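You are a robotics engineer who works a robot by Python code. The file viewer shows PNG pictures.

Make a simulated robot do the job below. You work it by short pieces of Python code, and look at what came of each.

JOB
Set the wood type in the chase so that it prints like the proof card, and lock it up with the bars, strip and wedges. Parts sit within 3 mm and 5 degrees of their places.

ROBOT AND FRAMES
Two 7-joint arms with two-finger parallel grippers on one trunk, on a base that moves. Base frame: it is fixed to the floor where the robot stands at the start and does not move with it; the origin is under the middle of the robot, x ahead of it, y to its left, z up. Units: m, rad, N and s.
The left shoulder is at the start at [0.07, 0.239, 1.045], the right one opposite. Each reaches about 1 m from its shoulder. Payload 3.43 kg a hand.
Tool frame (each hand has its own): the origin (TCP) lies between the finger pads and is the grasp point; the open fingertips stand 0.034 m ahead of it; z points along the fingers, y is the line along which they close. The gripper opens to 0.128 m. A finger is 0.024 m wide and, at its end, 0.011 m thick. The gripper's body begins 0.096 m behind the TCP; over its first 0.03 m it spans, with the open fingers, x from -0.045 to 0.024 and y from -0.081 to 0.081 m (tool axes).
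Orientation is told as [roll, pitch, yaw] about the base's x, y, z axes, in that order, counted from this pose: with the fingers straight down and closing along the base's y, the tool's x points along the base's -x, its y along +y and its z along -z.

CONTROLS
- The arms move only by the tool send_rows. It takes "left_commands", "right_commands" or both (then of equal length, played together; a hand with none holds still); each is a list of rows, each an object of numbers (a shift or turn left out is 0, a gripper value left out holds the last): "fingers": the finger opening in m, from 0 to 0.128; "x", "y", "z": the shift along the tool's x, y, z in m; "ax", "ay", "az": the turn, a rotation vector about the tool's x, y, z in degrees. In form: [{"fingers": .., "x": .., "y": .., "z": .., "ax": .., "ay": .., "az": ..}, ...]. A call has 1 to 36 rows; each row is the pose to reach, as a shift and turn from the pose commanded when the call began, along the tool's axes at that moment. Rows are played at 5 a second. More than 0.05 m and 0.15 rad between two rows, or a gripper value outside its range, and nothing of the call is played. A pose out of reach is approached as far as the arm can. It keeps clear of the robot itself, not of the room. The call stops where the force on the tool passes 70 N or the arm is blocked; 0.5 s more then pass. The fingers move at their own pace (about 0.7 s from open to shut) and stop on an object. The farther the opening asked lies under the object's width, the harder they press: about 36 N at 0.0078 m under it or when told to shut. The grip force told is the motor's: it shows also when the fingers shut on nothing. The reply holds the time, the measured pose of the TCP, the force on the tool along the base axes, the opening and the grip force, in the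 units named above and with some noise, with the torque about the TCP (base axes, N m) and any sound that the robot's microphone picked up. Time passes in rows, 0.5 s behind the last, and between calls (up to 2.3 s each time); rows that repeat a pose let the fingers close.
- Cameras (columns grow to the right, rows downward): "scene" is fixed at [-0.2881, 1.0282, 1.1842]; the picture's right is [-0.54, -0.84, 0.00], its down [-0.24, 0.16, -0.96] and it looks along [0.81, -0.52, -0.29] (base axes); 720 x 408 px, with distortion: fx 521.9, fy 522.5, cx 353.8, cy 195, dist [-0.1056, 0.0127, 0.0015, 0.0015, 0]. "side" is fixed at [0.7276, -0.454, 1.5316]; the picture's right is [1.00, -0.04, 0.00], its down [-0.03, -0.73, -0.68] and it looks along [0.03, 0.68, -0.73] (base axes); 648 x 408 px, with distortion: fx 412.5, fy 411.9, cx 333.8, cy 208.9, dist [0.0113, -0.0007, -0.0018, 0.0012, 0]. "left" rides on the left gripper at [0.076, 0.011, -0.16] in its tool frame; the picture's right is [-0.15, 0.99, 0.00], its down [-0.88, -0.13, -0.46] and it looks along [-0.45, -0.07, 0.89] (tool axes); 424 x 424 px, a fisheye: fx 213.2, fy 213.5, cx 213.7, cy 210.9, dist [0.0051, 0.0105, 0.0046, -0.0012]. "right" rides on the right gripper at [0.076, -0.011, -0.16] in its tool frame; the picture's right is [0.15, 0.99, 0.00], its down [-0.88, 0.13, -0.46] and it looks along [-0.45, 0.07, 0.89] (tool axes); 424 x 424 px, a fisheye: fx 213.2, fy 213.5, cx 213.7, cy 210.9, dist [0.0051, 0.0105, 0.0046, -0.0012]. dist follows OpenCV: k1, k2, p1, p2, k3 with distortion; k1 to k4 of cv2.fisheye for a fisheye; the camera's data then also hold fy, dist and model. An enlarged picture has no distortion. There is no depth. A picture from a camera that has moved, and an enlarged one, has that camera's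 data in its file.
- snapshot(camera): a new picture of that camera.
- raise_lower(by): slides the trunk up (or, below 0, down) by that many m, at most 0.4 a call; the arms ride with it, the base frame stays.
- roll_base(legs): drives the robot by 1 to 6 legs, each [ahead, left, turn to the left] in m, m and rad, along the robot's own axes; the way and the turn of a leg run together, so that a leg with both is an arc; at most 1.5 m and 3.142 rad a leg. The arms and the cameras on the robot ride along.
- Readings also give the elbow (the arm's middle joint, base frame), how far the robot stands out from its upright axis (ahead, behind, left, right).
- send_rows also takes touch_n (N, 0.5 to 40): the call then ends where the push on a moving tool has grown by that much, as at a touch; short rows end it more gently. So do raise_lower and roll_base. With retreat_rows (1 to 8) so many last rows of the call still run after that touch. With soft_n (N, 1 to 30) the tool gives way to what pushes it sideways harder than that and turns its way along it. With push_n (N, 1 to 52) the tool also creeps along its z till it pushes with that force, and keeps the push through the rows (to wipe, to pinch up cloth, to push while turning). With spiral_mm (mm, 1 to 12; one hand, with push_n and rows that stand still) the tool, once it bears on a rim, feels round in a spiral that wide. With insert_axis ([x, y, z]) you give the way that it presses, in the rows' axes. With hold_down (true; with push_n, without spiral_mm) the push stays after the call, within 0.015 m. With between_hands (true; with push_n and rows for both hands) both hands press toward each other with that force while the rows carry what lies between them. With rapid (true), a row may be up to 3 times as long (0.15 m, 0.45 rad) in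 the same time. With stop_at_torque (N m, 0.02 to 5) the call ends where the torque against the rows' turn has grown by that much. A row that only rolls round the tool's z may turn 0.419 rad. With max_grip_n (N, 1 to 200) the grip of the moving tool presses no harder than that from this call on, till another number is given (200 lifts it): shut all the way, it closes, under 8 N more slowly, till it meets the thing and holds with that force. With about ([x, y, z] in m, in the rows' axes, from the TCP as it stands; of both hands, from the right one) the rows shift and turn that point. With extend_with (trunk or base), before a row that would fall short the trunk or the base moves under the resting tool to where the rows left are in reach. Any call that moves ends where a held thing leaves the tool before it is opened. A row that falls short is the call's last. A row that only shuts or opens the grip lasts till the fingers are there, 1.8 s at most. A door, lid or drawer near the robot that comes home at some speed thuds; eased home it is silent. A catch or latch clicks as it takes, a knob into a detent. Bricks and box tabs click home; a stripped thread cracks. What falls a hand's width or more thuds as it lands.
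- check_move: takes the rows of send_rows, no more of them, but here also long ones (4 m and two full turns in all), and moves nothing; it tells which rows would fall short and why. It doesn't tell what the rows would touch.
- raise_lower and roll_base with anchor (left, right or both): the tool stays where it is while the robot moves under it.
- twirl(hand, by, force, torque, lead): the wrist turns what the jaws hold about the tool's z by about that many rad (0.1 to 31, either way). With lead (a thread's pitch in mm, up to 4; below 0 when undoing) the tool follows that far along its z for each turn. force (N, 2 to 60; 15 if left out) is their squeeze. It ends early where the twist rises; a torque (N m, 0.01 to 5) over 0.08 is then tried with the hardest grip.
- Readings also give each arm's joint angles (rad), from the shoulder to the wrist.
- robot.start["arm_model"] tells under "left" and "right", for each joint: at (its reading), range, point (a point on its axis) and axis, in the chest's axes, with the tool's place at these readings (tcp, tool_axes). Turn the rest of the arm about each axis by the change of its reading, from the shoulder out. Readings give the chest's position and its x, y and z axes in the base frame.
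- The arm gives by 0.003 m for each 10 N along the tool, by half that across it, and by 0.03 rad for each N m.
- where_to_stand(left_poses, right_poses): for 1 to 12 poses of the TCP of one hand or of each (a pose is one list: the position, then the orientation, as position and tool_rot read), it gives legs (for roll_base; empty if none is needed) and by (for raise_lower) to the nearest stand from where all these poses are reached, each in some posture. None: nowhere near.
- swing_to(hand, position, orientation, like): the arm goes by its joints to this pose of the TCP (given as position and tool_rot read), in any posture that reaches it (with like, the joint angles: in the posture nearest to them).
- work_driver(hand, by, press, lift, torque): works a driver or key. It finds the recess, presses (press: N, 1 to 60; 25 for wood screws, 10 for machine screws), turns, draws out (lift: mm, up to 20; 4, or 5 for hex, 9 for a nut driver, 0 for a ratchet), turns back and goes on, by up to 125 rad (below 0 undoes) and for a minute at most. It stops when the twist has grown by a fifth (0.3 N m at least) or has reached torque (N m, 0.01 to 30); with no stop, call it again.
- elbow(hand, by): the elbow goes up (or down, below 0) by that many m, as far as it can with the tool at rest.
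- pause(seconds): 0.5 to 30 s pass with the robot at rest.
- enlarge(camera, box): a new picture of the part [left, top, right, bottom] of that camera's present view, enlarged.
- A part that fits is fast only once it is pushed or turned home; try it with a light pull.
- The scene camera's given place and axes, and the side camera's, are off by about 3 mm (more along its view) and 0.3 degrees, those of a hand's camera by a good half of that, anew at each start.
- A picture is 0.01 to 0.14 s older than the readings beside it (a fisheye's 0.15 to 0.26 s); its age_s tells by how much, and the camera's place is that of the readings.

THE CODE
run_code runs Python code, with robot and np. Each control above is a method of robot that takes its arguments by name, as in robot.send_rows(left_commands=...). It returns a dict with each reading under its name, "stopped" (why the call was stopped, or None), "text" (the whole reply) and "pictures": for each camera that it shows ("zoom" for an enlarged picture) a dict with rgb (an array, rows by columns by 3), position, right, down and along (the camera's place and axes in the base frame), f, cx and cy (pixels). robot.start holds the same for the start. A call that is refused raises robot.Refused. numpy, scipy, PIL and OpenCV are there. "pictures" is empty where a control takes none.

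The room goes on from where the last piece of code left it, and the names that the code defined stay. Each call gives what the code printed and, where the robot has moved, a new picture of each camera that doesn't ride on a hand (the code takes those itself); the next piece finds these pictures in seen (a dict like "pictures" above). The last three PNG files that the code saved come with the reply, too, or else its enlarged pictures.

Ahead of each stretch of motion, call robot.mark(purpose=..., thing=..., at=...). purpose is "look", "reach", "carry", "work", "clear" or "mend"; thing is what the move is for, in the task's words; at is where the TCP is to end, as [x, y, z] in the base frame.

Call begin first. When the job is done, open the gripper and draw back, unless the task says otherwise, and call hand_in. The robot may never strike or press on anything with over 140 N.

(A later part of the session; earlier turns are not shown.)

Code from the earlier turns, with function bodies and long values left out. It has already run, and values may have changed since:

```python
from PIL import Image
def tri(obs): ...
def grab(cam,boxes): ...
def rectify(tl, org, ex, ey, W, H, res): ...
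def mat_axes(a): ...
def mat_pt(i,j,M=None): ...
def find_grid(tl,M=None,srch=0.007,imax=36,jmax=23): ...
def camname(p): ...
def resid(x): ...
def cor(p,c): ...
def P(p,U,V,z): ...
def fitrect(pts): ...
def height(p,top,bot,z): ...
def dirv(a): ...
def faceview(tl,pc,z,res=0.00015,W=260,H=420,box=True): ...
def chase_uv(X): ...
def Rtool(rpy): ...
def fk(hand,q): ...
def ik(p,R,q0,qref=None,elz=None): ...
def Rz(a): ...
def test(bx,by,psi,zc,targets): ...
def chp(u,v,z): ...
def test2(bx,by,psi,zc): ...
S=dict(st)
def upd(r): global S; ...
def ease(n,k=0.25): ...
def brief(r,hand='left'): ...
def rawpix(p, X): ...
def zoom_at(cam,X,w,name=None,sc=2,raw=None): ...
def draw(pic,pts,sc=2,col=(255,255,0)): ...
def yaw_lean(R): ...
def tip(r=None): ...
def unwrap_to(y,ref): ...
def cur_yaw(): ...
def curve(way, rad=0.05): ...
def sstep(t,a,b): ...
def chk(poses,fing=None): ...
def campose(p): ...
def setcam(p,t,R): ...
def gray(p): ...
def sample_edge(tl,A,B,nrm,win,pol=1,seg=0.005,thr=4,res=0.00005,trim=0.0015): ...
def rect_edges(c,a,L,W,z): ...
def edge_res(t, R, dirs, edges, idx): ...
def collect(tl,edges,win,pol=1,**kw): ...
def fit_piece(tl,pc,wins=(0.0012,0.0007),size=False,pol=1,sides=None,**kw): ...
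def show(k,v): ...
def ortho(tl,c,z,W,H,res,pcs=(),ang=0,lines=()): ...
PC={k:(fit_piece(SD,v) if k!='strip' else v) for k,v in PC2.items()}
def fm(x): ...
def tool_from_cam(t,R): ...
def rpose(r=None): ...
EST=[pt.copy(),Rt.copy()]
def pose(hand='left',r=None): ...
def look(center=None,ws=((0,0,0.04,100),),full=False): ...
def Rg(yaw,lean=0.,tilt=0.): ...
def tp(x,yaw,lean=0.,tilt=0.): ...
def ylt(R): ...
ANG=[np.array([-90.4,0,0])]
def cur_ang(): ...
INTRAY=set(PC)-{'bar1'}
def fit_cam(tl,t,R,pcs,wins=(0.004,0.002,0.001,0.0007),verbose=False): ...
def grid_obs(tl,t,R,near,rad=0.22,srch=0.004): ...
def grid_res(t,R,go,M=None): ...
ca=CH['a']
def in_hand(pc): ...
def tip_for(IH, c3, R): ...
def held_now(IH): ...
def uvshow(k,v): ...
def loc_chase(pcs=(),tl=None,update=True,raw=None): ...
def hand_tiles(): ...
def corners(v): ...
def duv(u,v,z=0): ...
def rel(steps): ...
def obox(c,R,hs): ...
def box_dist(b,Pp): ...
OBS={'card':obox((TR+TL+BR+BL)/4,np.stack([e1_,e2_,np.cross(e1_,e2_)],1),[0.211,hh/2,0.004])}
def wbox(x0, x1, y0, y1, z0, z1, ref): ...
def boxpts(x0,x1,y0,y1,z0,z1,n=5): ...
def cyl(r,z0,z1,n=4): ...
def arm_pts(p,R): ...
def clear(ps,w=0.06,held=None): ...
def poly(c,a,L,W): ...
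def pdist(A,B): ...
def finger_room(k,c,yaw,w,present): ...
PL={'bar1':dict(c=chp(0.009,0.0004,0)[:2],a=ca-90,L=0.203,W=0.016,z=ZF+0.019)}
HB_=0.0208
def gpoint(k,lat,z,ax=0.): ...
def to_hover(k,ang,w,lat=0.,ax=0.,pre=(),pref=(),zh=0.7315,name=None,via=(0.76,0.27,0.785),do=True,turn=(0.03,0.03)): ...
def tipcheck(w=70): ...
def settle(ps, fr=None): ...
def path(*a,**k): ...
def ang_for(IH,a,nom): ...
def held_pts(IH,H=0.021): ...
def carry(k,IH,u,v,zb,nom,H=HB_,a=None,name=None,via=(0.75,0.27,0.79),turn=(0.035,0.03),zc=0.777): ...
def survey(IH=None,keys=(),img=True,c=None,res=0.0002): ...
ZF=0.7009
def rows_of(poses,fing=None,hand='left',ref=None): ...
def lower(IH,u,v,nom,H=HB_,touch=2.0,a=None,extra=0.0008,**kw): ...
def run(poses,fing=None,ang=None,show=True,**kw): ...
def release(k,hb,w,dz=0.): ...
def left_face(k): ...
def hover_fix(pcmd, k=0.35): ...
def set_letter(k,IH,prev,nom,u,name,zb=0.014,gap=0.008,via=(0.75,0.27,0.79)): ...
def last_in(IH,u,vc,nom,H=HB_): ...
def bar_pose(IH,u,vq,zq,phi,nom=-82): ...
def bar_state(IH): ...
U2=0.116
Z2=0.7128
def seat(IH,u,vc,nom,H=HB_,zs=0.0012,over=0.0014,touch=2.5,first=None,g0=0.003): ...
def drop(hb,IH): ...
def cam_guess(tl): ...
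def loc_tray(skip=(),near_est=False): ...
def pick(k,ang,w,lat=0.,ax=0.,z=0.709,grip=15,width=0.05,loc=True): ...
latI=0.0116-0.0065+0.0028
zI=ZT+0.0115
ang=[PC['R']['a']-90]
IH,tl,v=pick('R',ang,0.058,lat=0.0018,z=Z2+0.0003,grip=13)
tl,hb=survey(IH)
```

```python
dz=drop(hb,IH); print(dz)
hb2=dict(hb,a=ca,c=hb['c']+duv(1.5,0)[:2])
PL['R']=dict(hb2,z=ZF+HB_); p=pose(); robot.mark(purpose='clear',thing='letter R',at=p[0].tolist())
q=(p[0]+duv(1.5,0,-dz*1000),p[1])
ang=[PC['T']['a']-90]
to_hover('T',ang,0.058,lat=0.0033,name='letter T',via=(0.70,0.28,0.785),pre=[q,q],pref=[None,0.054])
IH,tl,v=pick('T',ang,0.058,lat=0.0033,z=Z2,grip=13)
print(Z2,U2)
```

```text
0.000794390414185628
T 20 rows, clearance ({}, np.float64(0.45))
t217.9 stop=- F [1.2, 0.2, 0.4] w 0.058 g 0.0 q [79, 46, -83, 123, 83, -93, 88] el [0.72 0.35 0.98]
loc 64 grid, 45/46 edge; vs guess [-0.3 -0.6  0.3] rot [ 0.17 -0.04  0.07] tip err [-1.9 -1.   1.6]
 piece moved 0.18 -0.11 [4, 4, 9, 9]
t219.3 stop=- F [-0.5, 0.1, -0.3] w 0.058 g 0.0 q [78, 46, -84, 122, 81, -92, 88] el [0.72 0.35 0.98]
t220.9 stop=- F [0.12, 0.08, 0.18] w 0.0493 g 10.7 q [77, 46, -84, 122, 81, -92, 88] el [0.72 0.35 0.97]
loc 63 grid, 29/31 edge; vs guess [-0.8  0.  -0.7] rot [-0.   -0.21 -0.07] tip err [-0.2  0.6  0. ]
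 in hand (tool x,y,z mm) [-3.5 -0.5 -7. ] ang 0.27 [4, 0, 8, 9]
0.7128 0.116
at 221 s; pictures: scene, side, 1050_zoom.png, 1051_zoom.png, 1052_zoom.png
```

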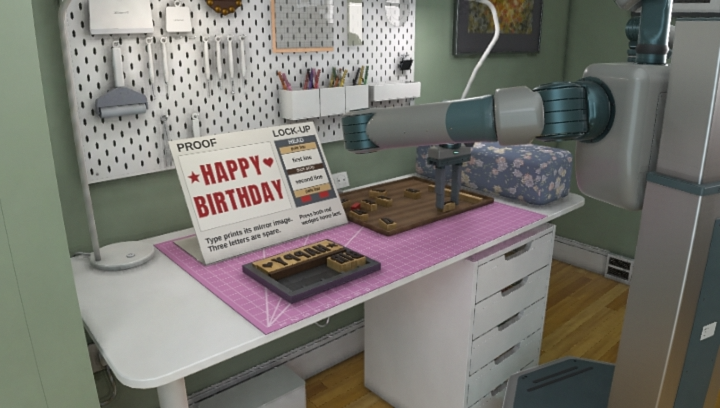

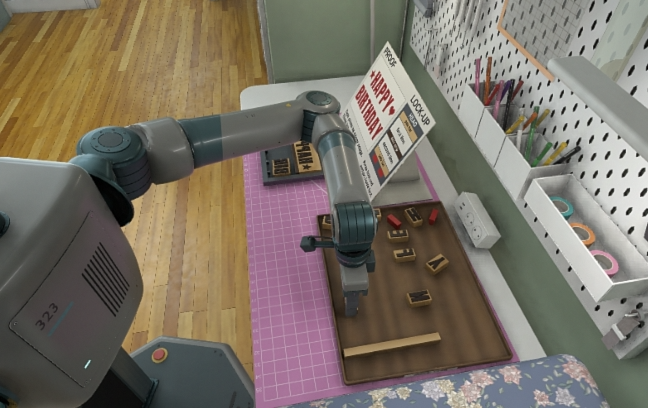

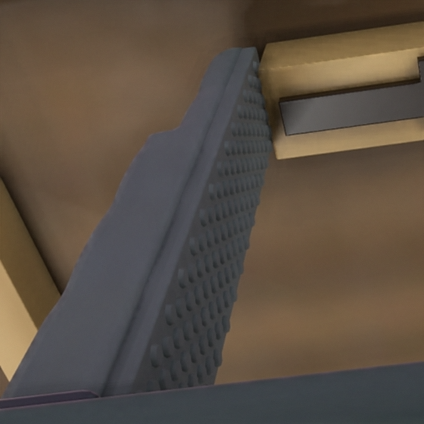

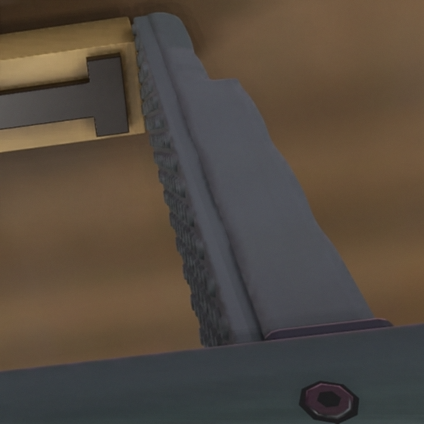

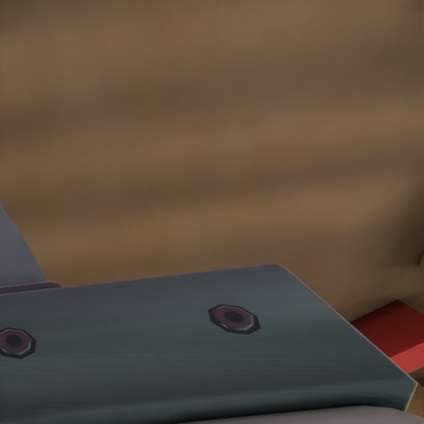

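```python
tl,hb=set_letter('T',IH,'R',-82,U2,'letter T',via=(0.70,0.28,0.785))
for k in ['B','I','R']:
    uvshow(k,fit_piece(tl,PL[k],wins=(0.002,0.001,0.0007)))
```

```text
T 19 rows, clearance ({}, np.float64(0.476))
t225.7 stop=- F [-0.1, 0.3, -0.3] w 0.0493 g 10.6 q [81, 116, -92, 115, 89, -79, -74] el [0.27 0.54 1.06]
loc 34 pts med 0.08 camoff [ 2.3 -0.5 -1.8] rot [0.08 0.26 0.1 ] tip err(u,v,z) [-2.1 -0.6  0.9] ang err [ 0.    0.33 -0.13] walls(head,foot,left,right) [None, (0.06, 14), (-0.0, 8), (-0.35, 5)]
  held pred: u 113.9 v -15.6 ztop 35.7 ang -0.1 None 0
  held seen: u 114.0 v -15.7 ztop 35.7 ang 0.1 [4, 0, 7, 8] 0.04
 seat (tips 13.8 over its foot, zs 1.2): stopped in row 8 ( of 8 F [-0.6, 2.6, 0.5]
loc 31 pts med 0.11 camoff [ 2.  -1.3 -0.8] rot [0.11 0.04 0.09] tip err(u,v,z) [-0.6  0.2  1.9] ang err [ 0.12  0.3  -0.14] walls(head,foot,left,right) [None, (0.09, 16), (0.01, 13), (-0.23, 4)]
  held pred: u 114.9 v -23.0 ztop 23.0 ang -0.1 None 0
  held seen: u 115.0 v -23.1 ztop 23.0 ang 0.0 [4, 0, 7, 9] 0.03
  gap to R -0.15
B: u 116.5 v -88.1 ztop 20.8 ang -0.1 [5, 5, 8, 0] 0.03
I: u 114.8 v -67.7 ztop 20.8 ang -0.2 [2, 2, 9, 0] 0.04
R: u 114.0 v -48.5 ztop 20.8 ang -0.4 [5, 5, 1, 9] 0.06
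at 228 s; pictures: scene, side, o.png
```

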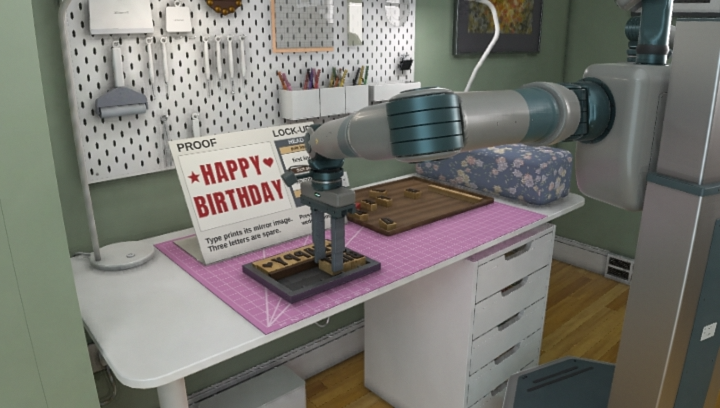

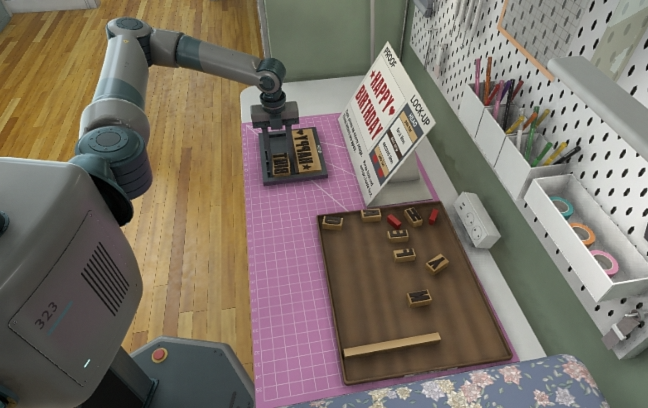

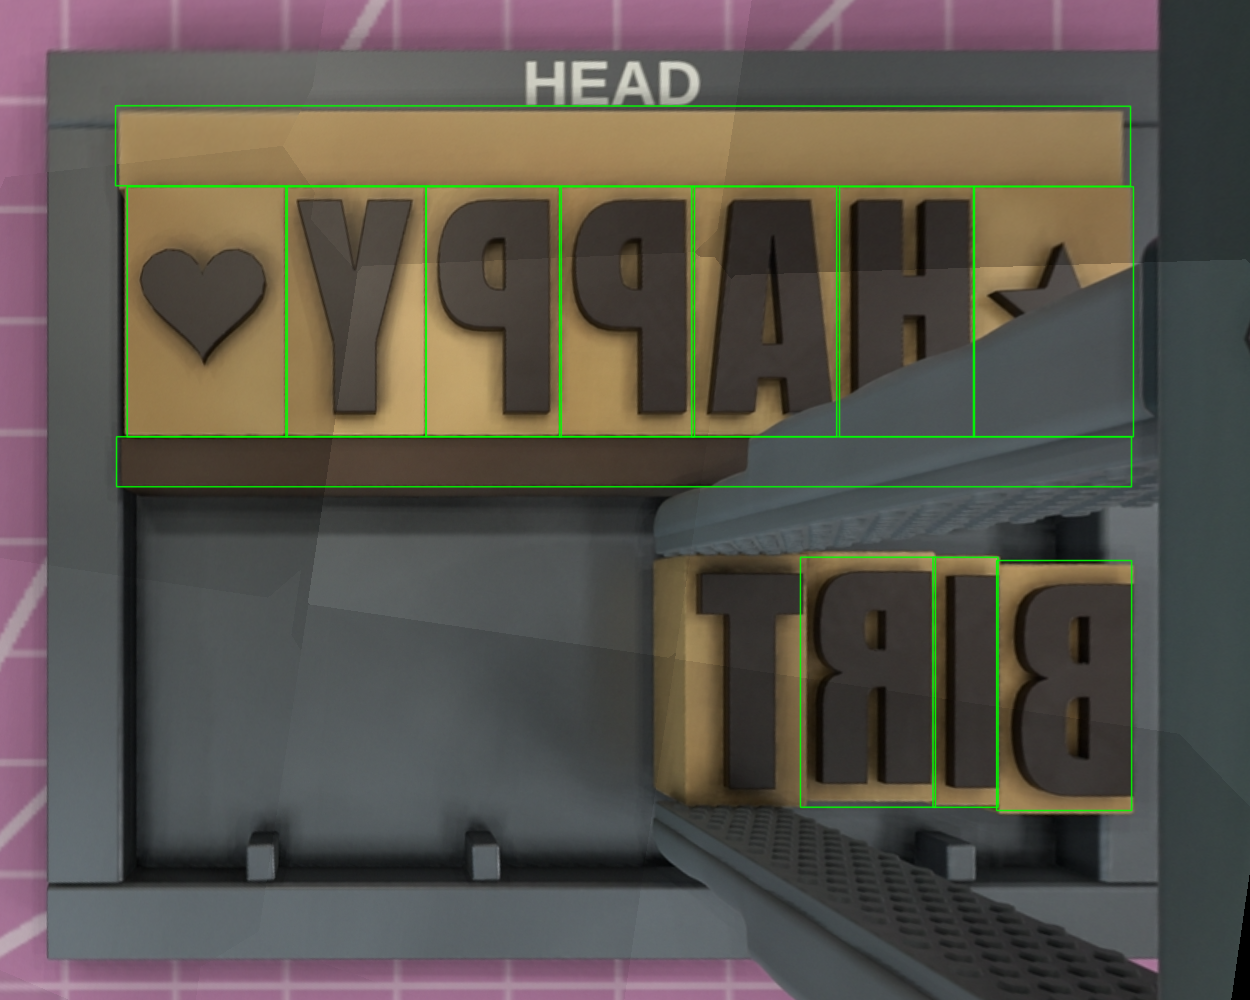

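```python
for k in ['B','I','R']: PL[k]=fit_piece(tl,PL[k],wins=(0.002,0.001,0.0007))
print(finger_room('H1',PC['H1']['c'],PC['H1']['a'],0.036,INTRAY))
angH=[PC['H1']['a'],-20]
p0=pose(); dz=drop(hb,IH); print(dz)
q=(p0[0]-[0,0,dz],p0[1])
to_hover('H1',angH,0.036,name='letter H',via=(0.75,0.27,0.79),pre=[q,q],pref=[None,0.054],do=False)
R=Rg(*angH); print(R.round(2))
print(OBS.keys())
zoom_at('side',np.r_[PC['H1']['c'],0.72],140,'z.png',sc=3)
```

```text
[(np.float64(13.0), 'w2'), (np.float64(14.0), 'w1')]
0.0019736981684067762
H1 19 rows, clearance ({'card': (0.022, 14), 'cups': (0.033, 16), 'socket': (0.057, 16)}, np.float64(0.644))
[[-0.31  0.95 -0.11]
 [ 0.89  0.32  0.32]
 [ 0.34  0.   -0.94]]
dict_keys(['card', 'cups', 'cover', 'lamp', 'socket', 'tape'])
at 228 s; pictures: scene, side, z.png
```

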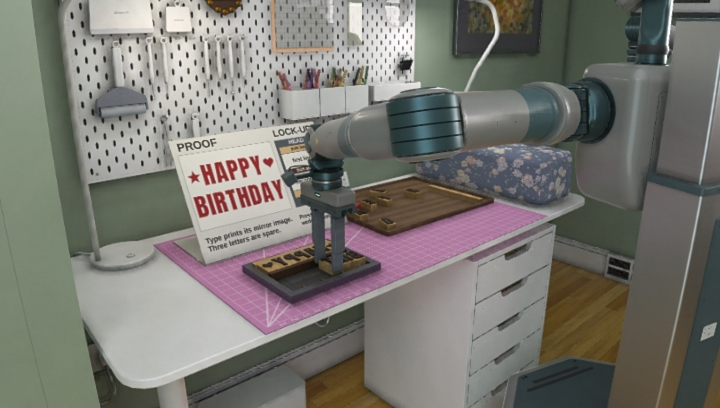

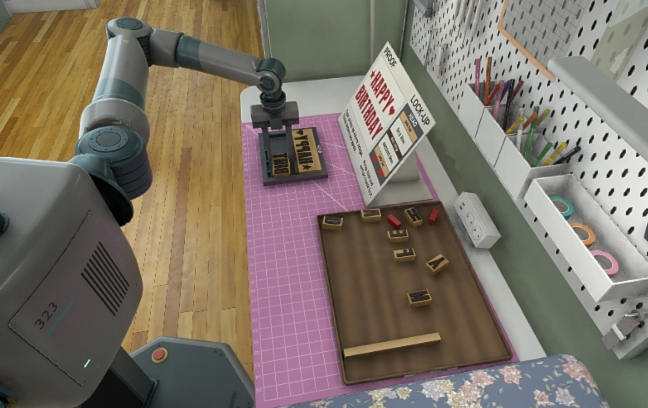

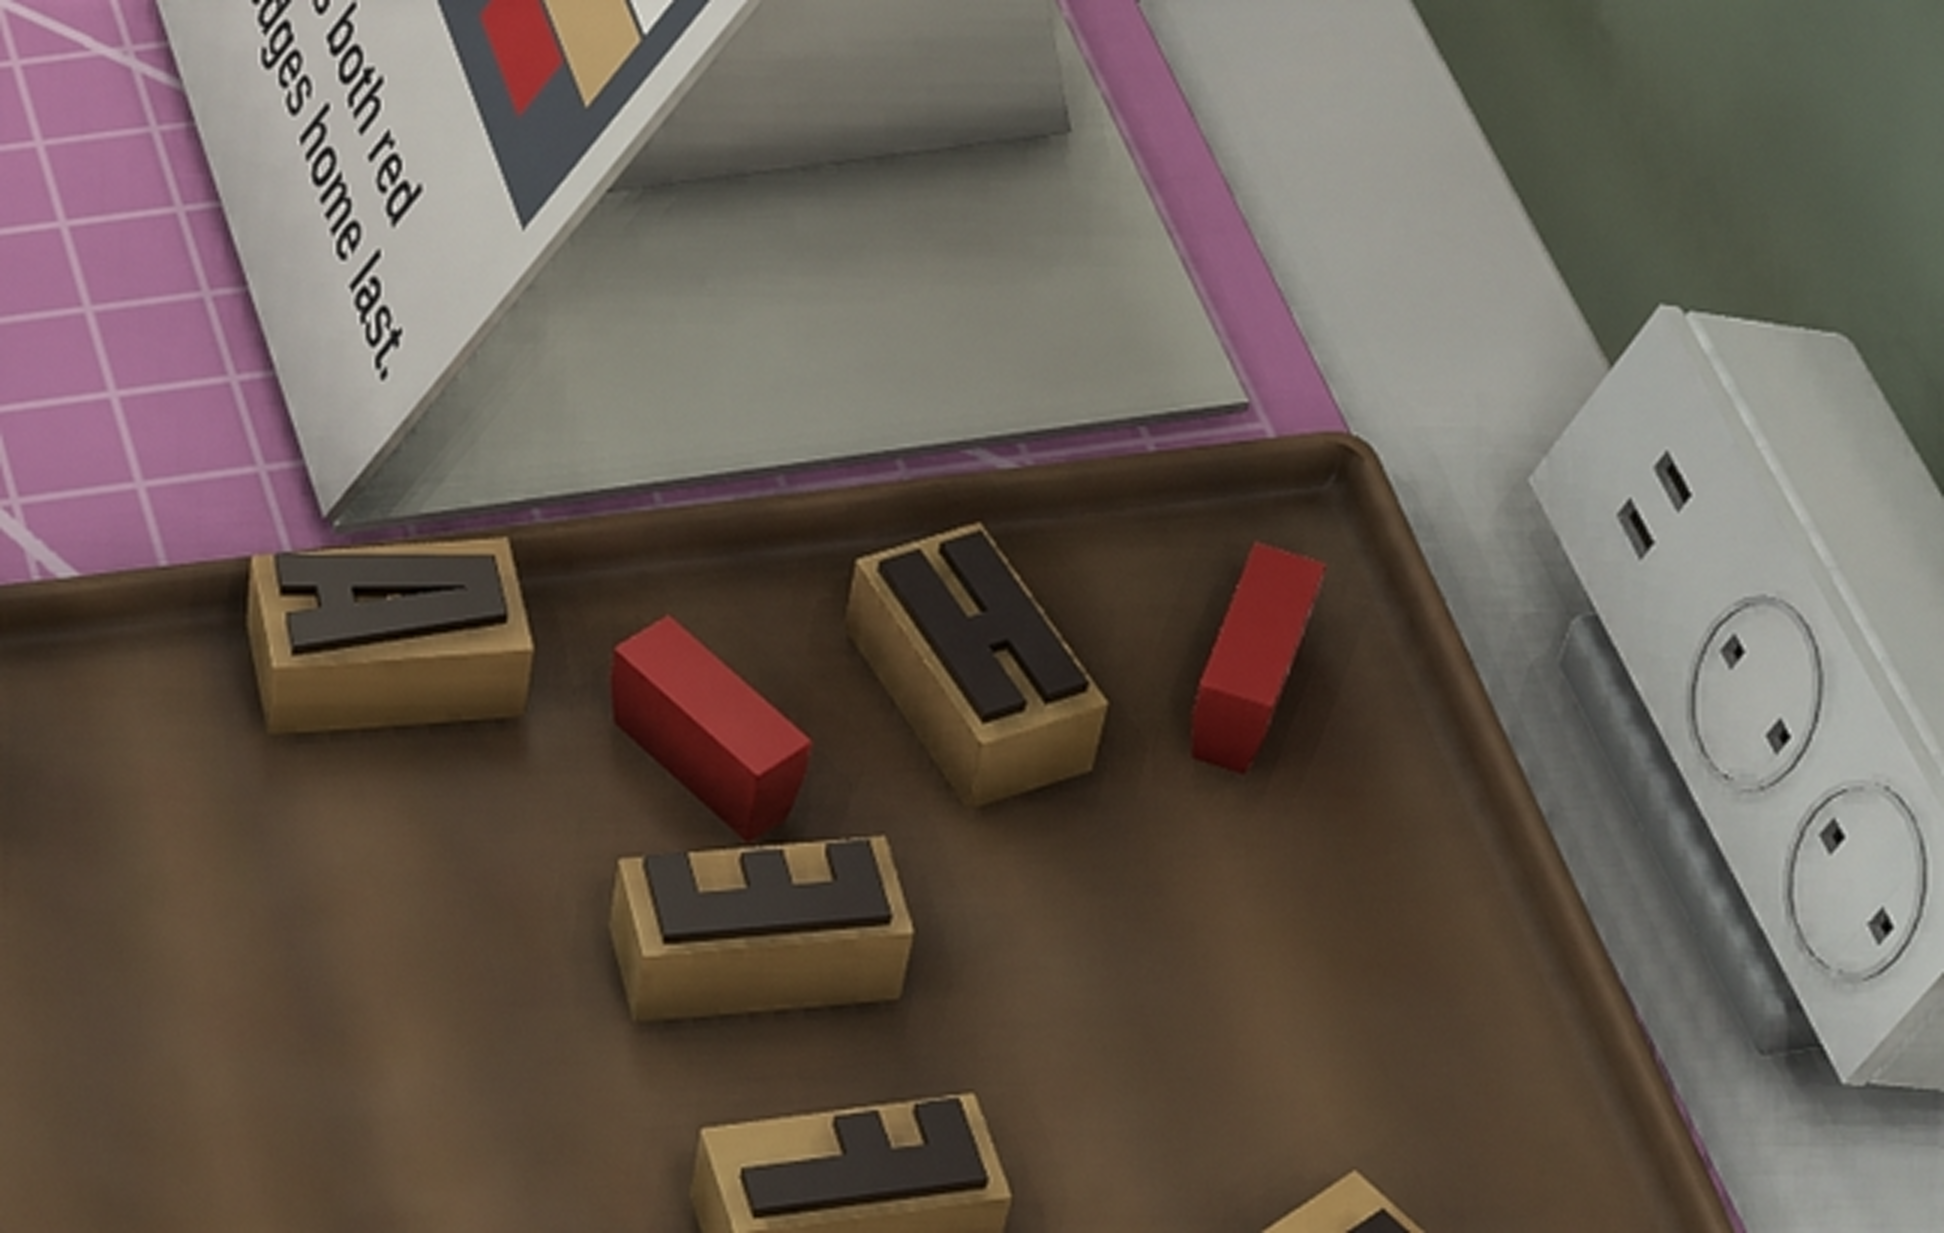

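```python
to_hover('H1',angH,0.037,name='letter H',via=(0.75,0.27,0.79),**release('T',dict(hb,a=ca),0.054,drop(hb,IH)))
pc=EST[0].copy(); tl=loc_tray(); hover_fix(pc)
v=fit_piece(tl,PC['H1']); print(v['c']-PC['H1']['c'],v['a']-PC['H1']['a'],v['n'])
for k in ['w1','w2','A1']:
    vv=fit_piece(tl,PC[k]); print(k,((vv['c']-PC[k]['c'])*1000).round(2),round(vv['a']-PC[k]['a'],2),vv['n'])
Image.fromarray(ortho(tl,PC['H1']['c'],0.7198,1000,800,0.0002,[PC[k] for k in INTRAY],ang=0)).save('o.png')
```

```text
H1 19 rows, clearance ({'card': (0.022, 14), 'cups': (0.033, 16), 'socket': (0.057, 16)}, np.float64(0.644))
t233.6 stop=- F [-0.1, -0.4, -0.2] w 0.0365 g 0.0 q [86, 48, -92, 78, 78, -102, -32] el [0.71 0.37 1.02]
loc 13 grid, 70/79 edge; vs guess [-1.3  0.6  0.7] rot [ 0.04 -0.18 -0.07] tip err [-1.4 -1.5  2.6]
[ 0.00022905 -0.0001221 ] -0.34493708447024574 [5, 5, 9, 9]
w1 [-0.05 -0.09] -0.21 [2, 0, 7, 6]
w2 [-0.26  0.06] -0.25 [2, 0, 4, 6]
A1 [0.05 0.11] -0.2 [5, 5, 9, 9]
at 234 s; pictures: scene, side, o.png
```

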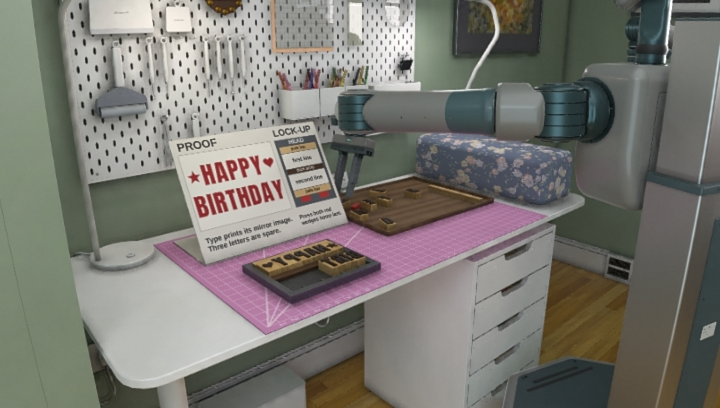

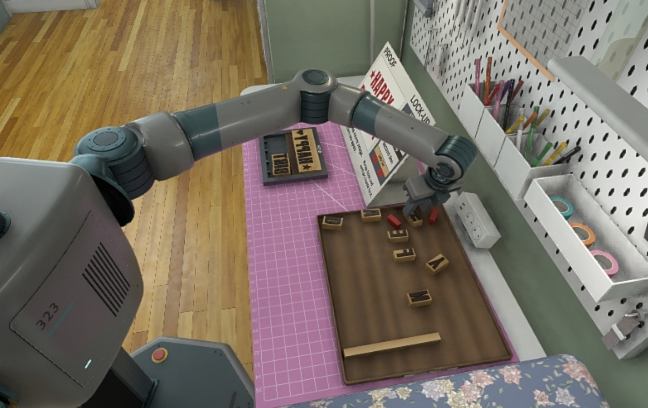

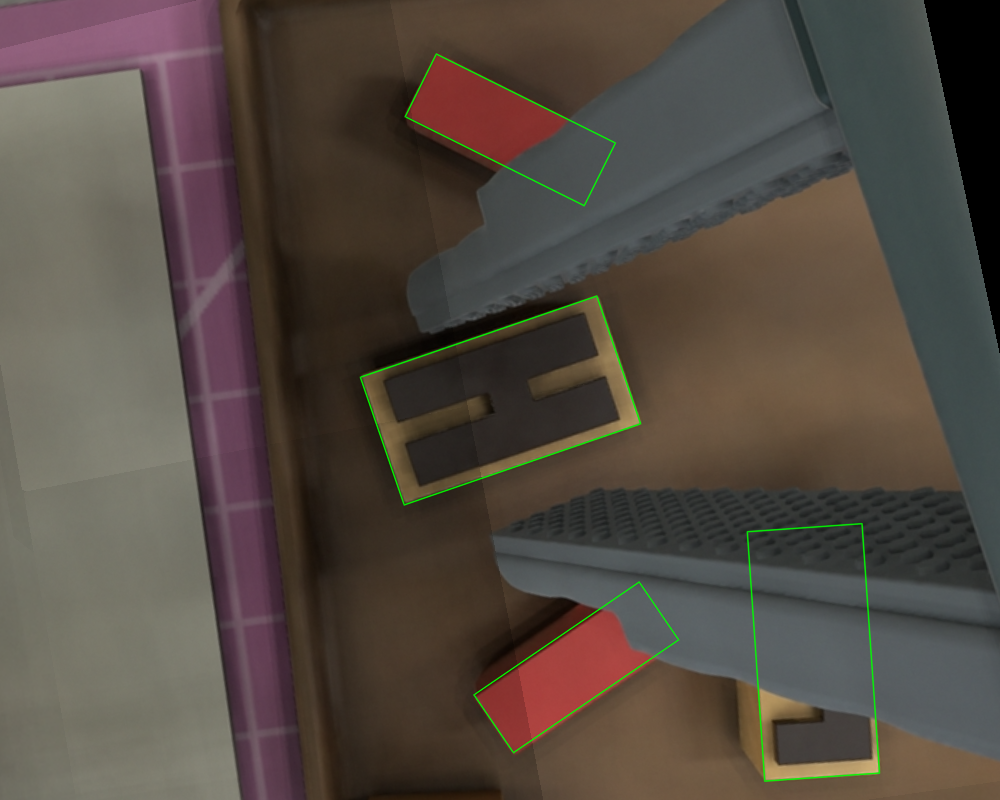

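```python
IH,tl,v=pick('H1',angH,0.037,z=0.7108,grip=13,width=0.027,loc=False)
vH=left_face('T')+0.0165+0.0135
carry('H1',IH,U2,vH,0.014,[8,-20],name='letter H',via=(0.75,0.27,0.79))
pc=EST[0].copy(); tl,hb=survey(IH,keys=['T']); hover_fix(pc)
```

```text
t235.6 stop=- F [0.8, -0.2, 0.6] w 0.0365 g 0.0 q [84, 48, -92, 77, 77, -100, -32] el [0.72 0.36 1.01]
t236.8 stop=- F [0.02, 0.21, -0.06] w 0.0264 g 10.0 q [84, 48, -92, 77, 77, -100, -32] el [0.71 0.36 1.01]
loc 12 grid, 58/60 edge; vs guess [-1.2 -0.3  1.3] rot [ 0.06 -0.25 -0.25] tip err [-0.9  0.3  0.4]
 in hand (tool x,y,z mm) [ 2.1 -0.2 -8.4] ang -0.21 [5, 5, 3, 5]
H1 18 rows, clearance ({'card': (0.022, 0), 'cups': (0.034, 0), 'socket': (0.049, 0)}, np.float64(0.644))
t240.7 stop=- F [0.6, -0.8, -1.2] w 0.0263 g 10.4 q [88, 105, -98, 98, 92, -99, 11] el [0.36 0.55 1.04]
loc 32 pts med 0.11 camoff [-1.1  0.6 -0.5] rot [ 0.06  0.09 -0.02] tip err(u,v,z) [ 0.7  0.1 -1.7] ang err [ 0.27  0.09 -0.12] walls(head,foot,left,right) [None, (0.31, 12), (0.07, 10), (0.04, 3)]
  T: u 114.5 v -22.2 ztop 20.8 ang 0.1 [0, 4, 1, 9] 0.02
  held pred: u 116.7 v 18.9 ztop 33.1 ang -0.1 None 0
  held seen: u 116.6 v 18.8 ztop 33.1 ang -0.2 [5, 5, 4, 4] 0.03
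at 241 s; pictures: scene, side, o.png
```

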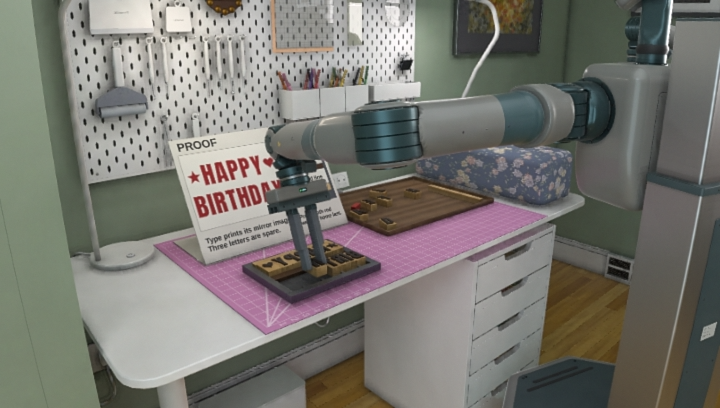

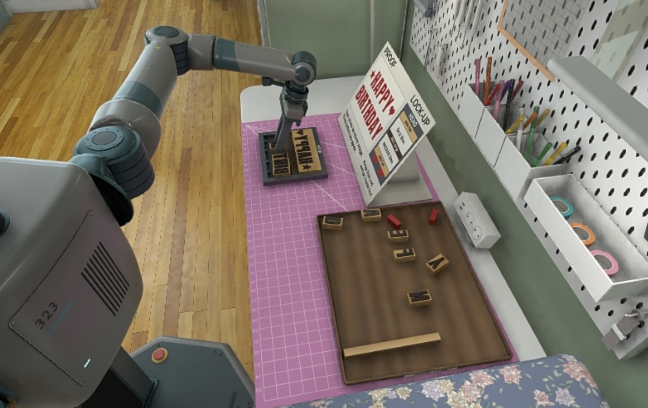

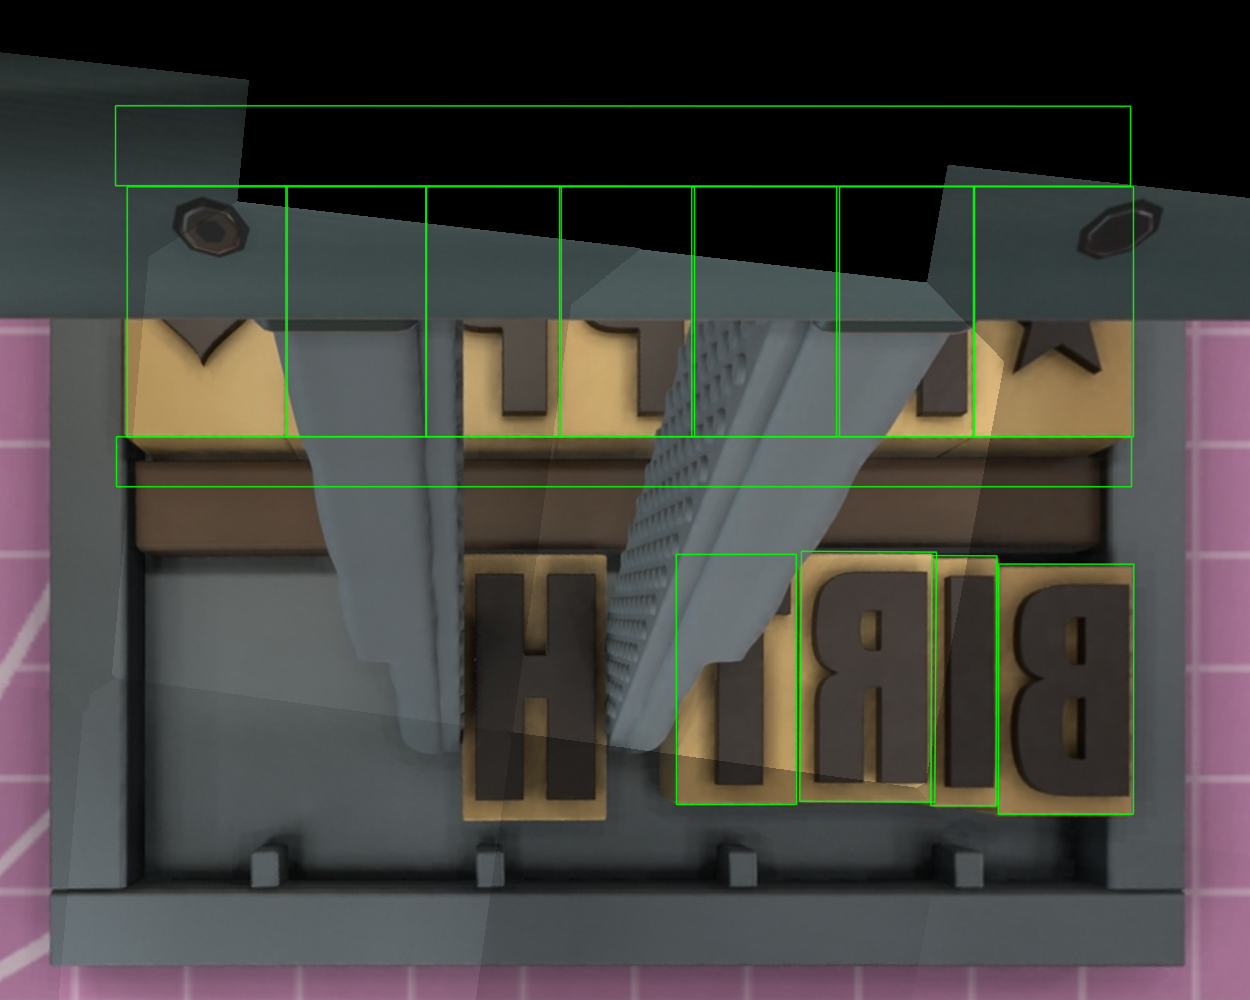

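```python
st=dict(c=chp(0.0772,0,0)[:2],a=ca-90,L=0.203,W=0.019,z=ZF+0.010)
im=ortho(tl,chp(0.085,0,0)[:2],ZF+0.010,1500,500,0.00015,[st],ang=ca)
Image.fromarray(im).save('o.png')
zoom_at('scene',chp(0.08,0.04,ZF+0.01),120,'z1.png',sc=2)
zoom_at('side',chp(0.08,0.0,ZF+0.01),110,'z2.png',sc=2)
print(campose(tl[0])[0], chase_uv(campose(tl[0])[0]))
```

```text
[0.5885529  0.56795883 0.93056723] [0.12354669 0.03095209]
at 241 s; pictures: o.png, z1.png, z2.png
```

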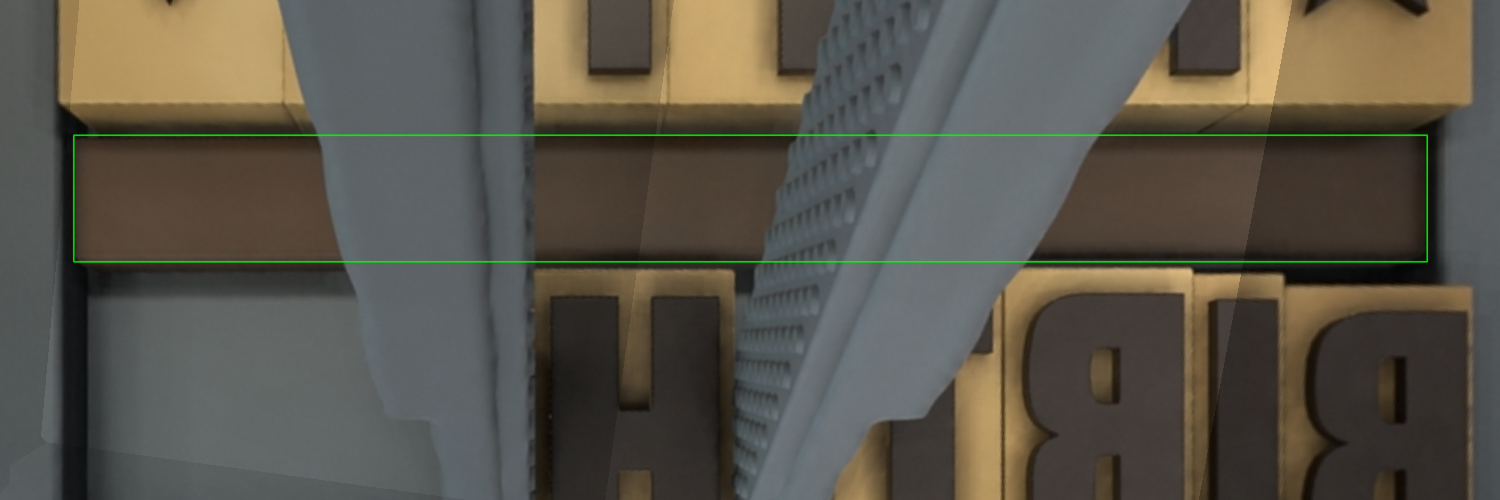

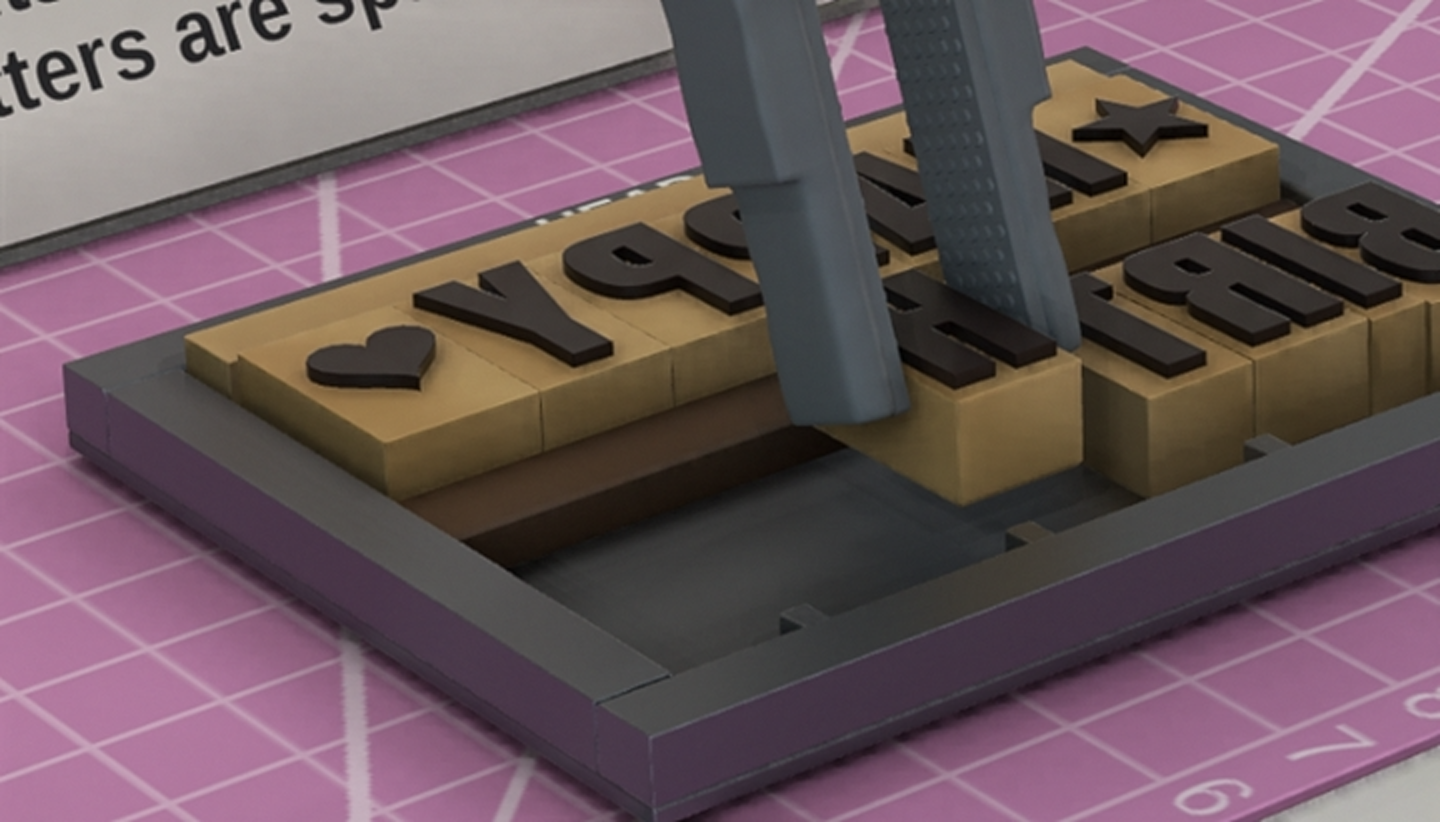

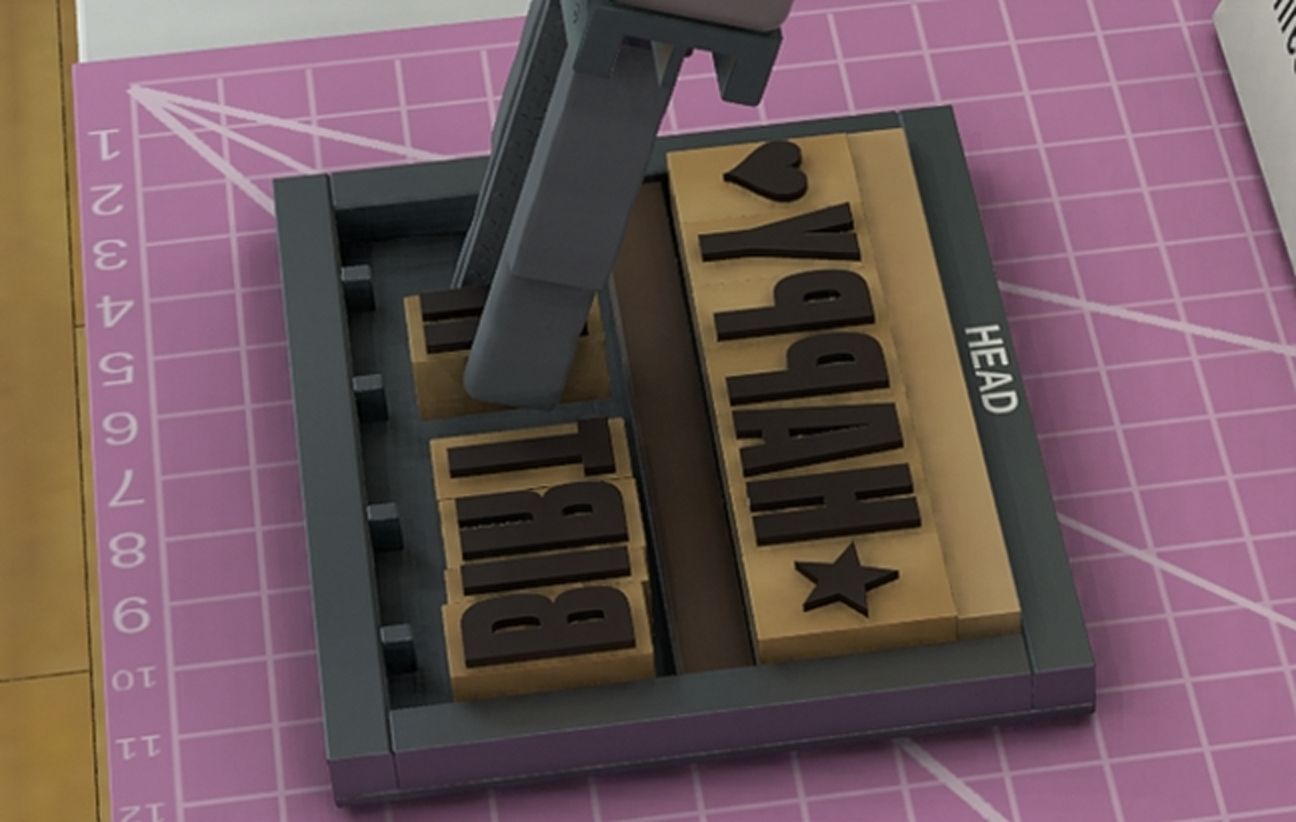

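```python
robot.mark(purpose='carry',thing='letter H',at=(pose()[0]+duv(0,15,-12)).tolist())
ang=ang_for(IH,ca,[8,-20]); R=Rg(*ang)
pts=[(0.116,0.023,0.0115),(0.116,0.0295,0.009),(0.116,0.0335,0.0055),(0.116,0.0342,0.0022),(0.116,0.0342,0.0005),(0.116,0.0342,-0.0006)]
ps=[tp(tip_for(IH,chp(a,b,ZF+HB_+z),R),*ang) for a,b,z in pts]
r=run(ps+[ps[-1]],ang=ang,touch_n=2.0)
if r['stopped']: EST[1]=R
tl,hb=survey(IH)
# plan the way to the strip
g=chp(0.0285,0.005,ZF+0.031); t0=tip()
ps,fr=path([np.r_[t0[:2],0.752],np.r_[g[:2],0.752],g],[ca-90,0,0],rad=0.02,turn=(0.028,0.015))
print(len(ps),clear(ps,0.124)); print(fr.round(3))
ps2=[tp(chp(0.0285,0.005,ZF+0.005),ca-90)]; print(clear(ps2,0.124))
```

```text
t242.9 stop=- F [-0.8, 0.1, 0.5] w 0.0263 g 10.9 q [87, 104, -100, 95, 93, -97, 8] el [0.36 0.55 1.04]
loc 24 pts med 0.12 camoff [-2.6 -0.6 -0.4] rot [ 0.2   0.03 -0.05] tip err(u,v,z) [-0.8 -0.4 -0.2] ang err [ 0.02 -0.3   0.44] walls(head,foot,left,right) [None, (0.25, 13), (0.04, 12), (0.07, 2)]
  held pred: u 115.2 v 33.8 ztop 20.0 ang 0.4 None 0
  held seen: u 115.1 v 33.7 ztop 20.0 ang 0.4 [5, 5, 4, 5] 0.01
17 ({'card': (0.054, 16)}, np.float64(0.571))
[0.014 0.032 0.042 0.05  0.057 0.064 0.07  0.077 0.083 0.09  0.097 0.104
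 0.113 0.124 0.137 0.137 0.137]
({'card': (0.046, 0)}, np.float64(0.548))
at 243 s; pictures: scene, side, o.png
```

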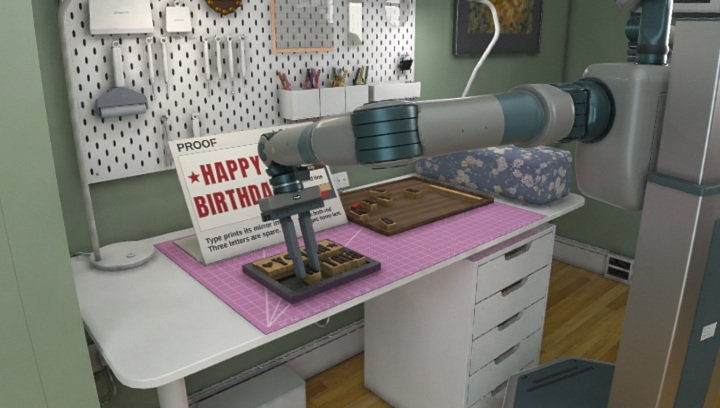

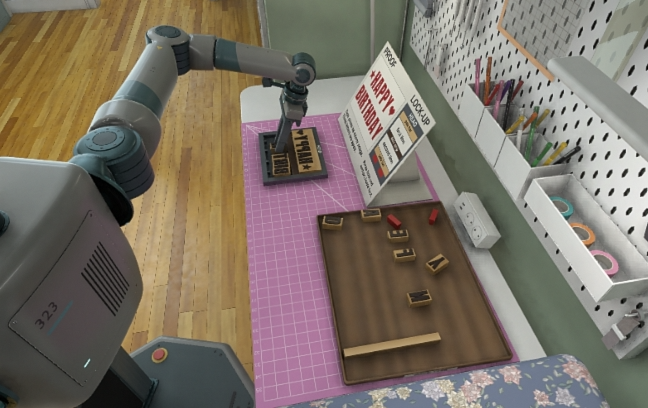

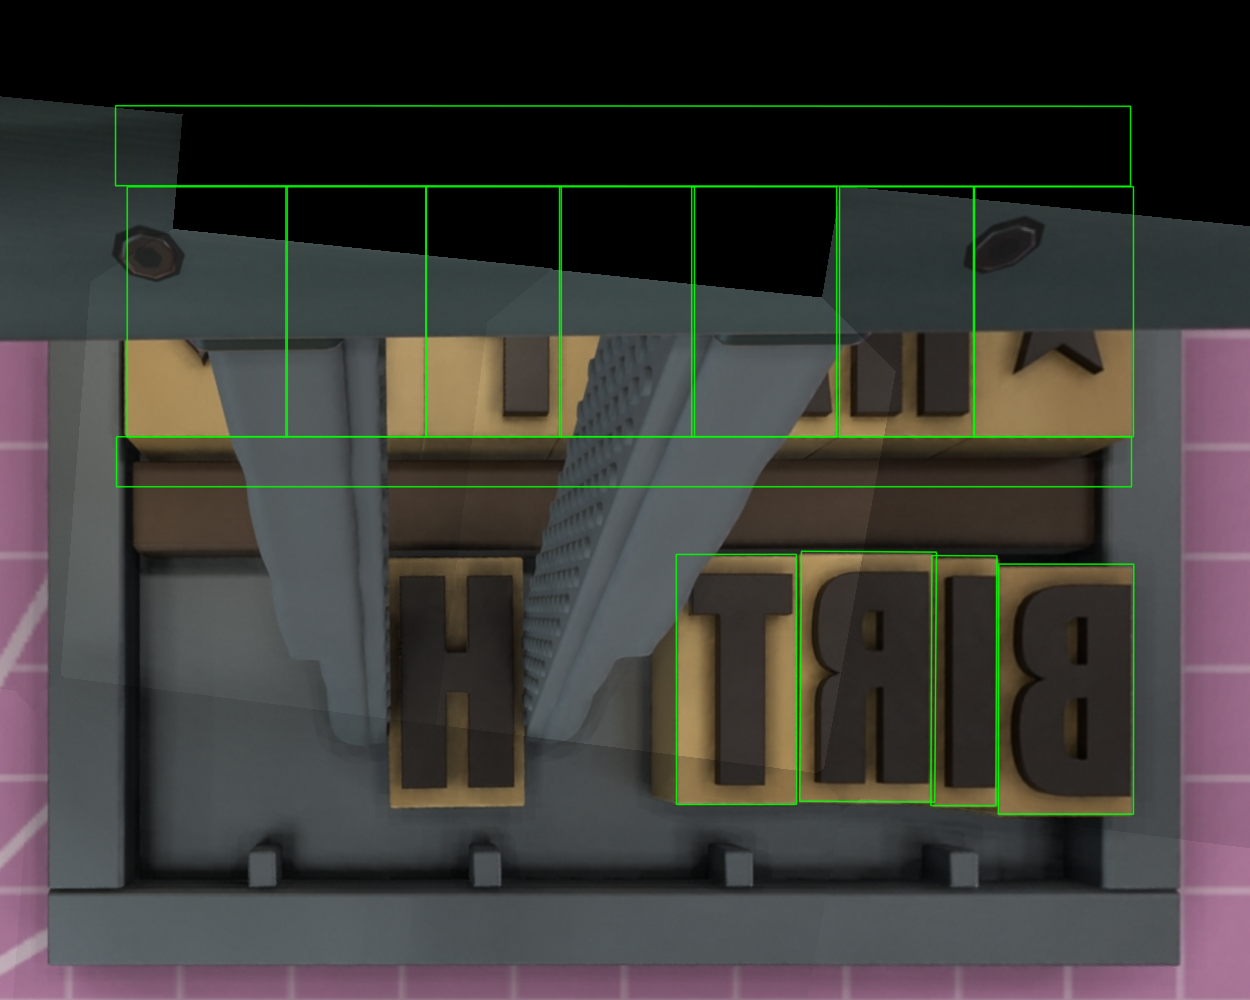

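```python
PL['H1']=dict(hb,z=ZF+HB_)
PL['strip']=dict(c=chp(0.0772,0,0)[:2],a=ca-90,L=0.203,W=0.019,z=ZF+0.010)
p0=pose(); g=chp(0.027,0.005,ZF+0.031); t0=tip()
ps,fr=path([np.r_[t0[:2],0.752],np.r_[g[:2],0.752],g],[ca-90,0,0],rad=0.02,turn=(0.028,0.015))
fing=[0.035]+[None if f<0.04 else 0.126 for f in fr]
allp=[p0]+ps
t=chk(allp,fing); assert t.startswith('every row')
robot.mark(purpose='mend',thing='dark strip',at=ps[-1][0].tolist())
r=run(allp,fing,ang=[ca-90,0,0])
pc=EST[0].copy(); tl,_=survey(None,keys=['H1','T'],c=chp(0.06,0,0)[:2]); hover_fix(pc)
print(chase_uv(tip())*1000,(tip()[2]-ZF)*1000)
```

```text
18 rows: every row is in reach
t246.9 stop=- F [0.2, -0.7, -0.1] w 0.1261 g 0.1 q [90, 105, -96, 100, 89, -84, -77] el [0.35 0.55 1.03]
loc 33 pts med 0.10 camoff [0.7 0.  0.8] rot [ 0.11 -0.06  0.02] tip err(u,v,z) [-0.  -1.   1.9] ang err [-0.31  0.49 -0.15] walls(head,foot,left,right) [(0.21, 17), (-0.02, 10), (0.14, 13), (0.09, 6)]
  H1: u 114.6 v 33.6 ztop 20.8 ang 0.3 [1, 5, 9, 9] 0.05
  T: u 114.7 v -21.9 ztop 20.8 ang -0.1 [4, 0, 0, 5] 0.04
[27.10251532  4.33069994] 32.23121879319679
at 247 s; pictures: scene, side, o.png
```

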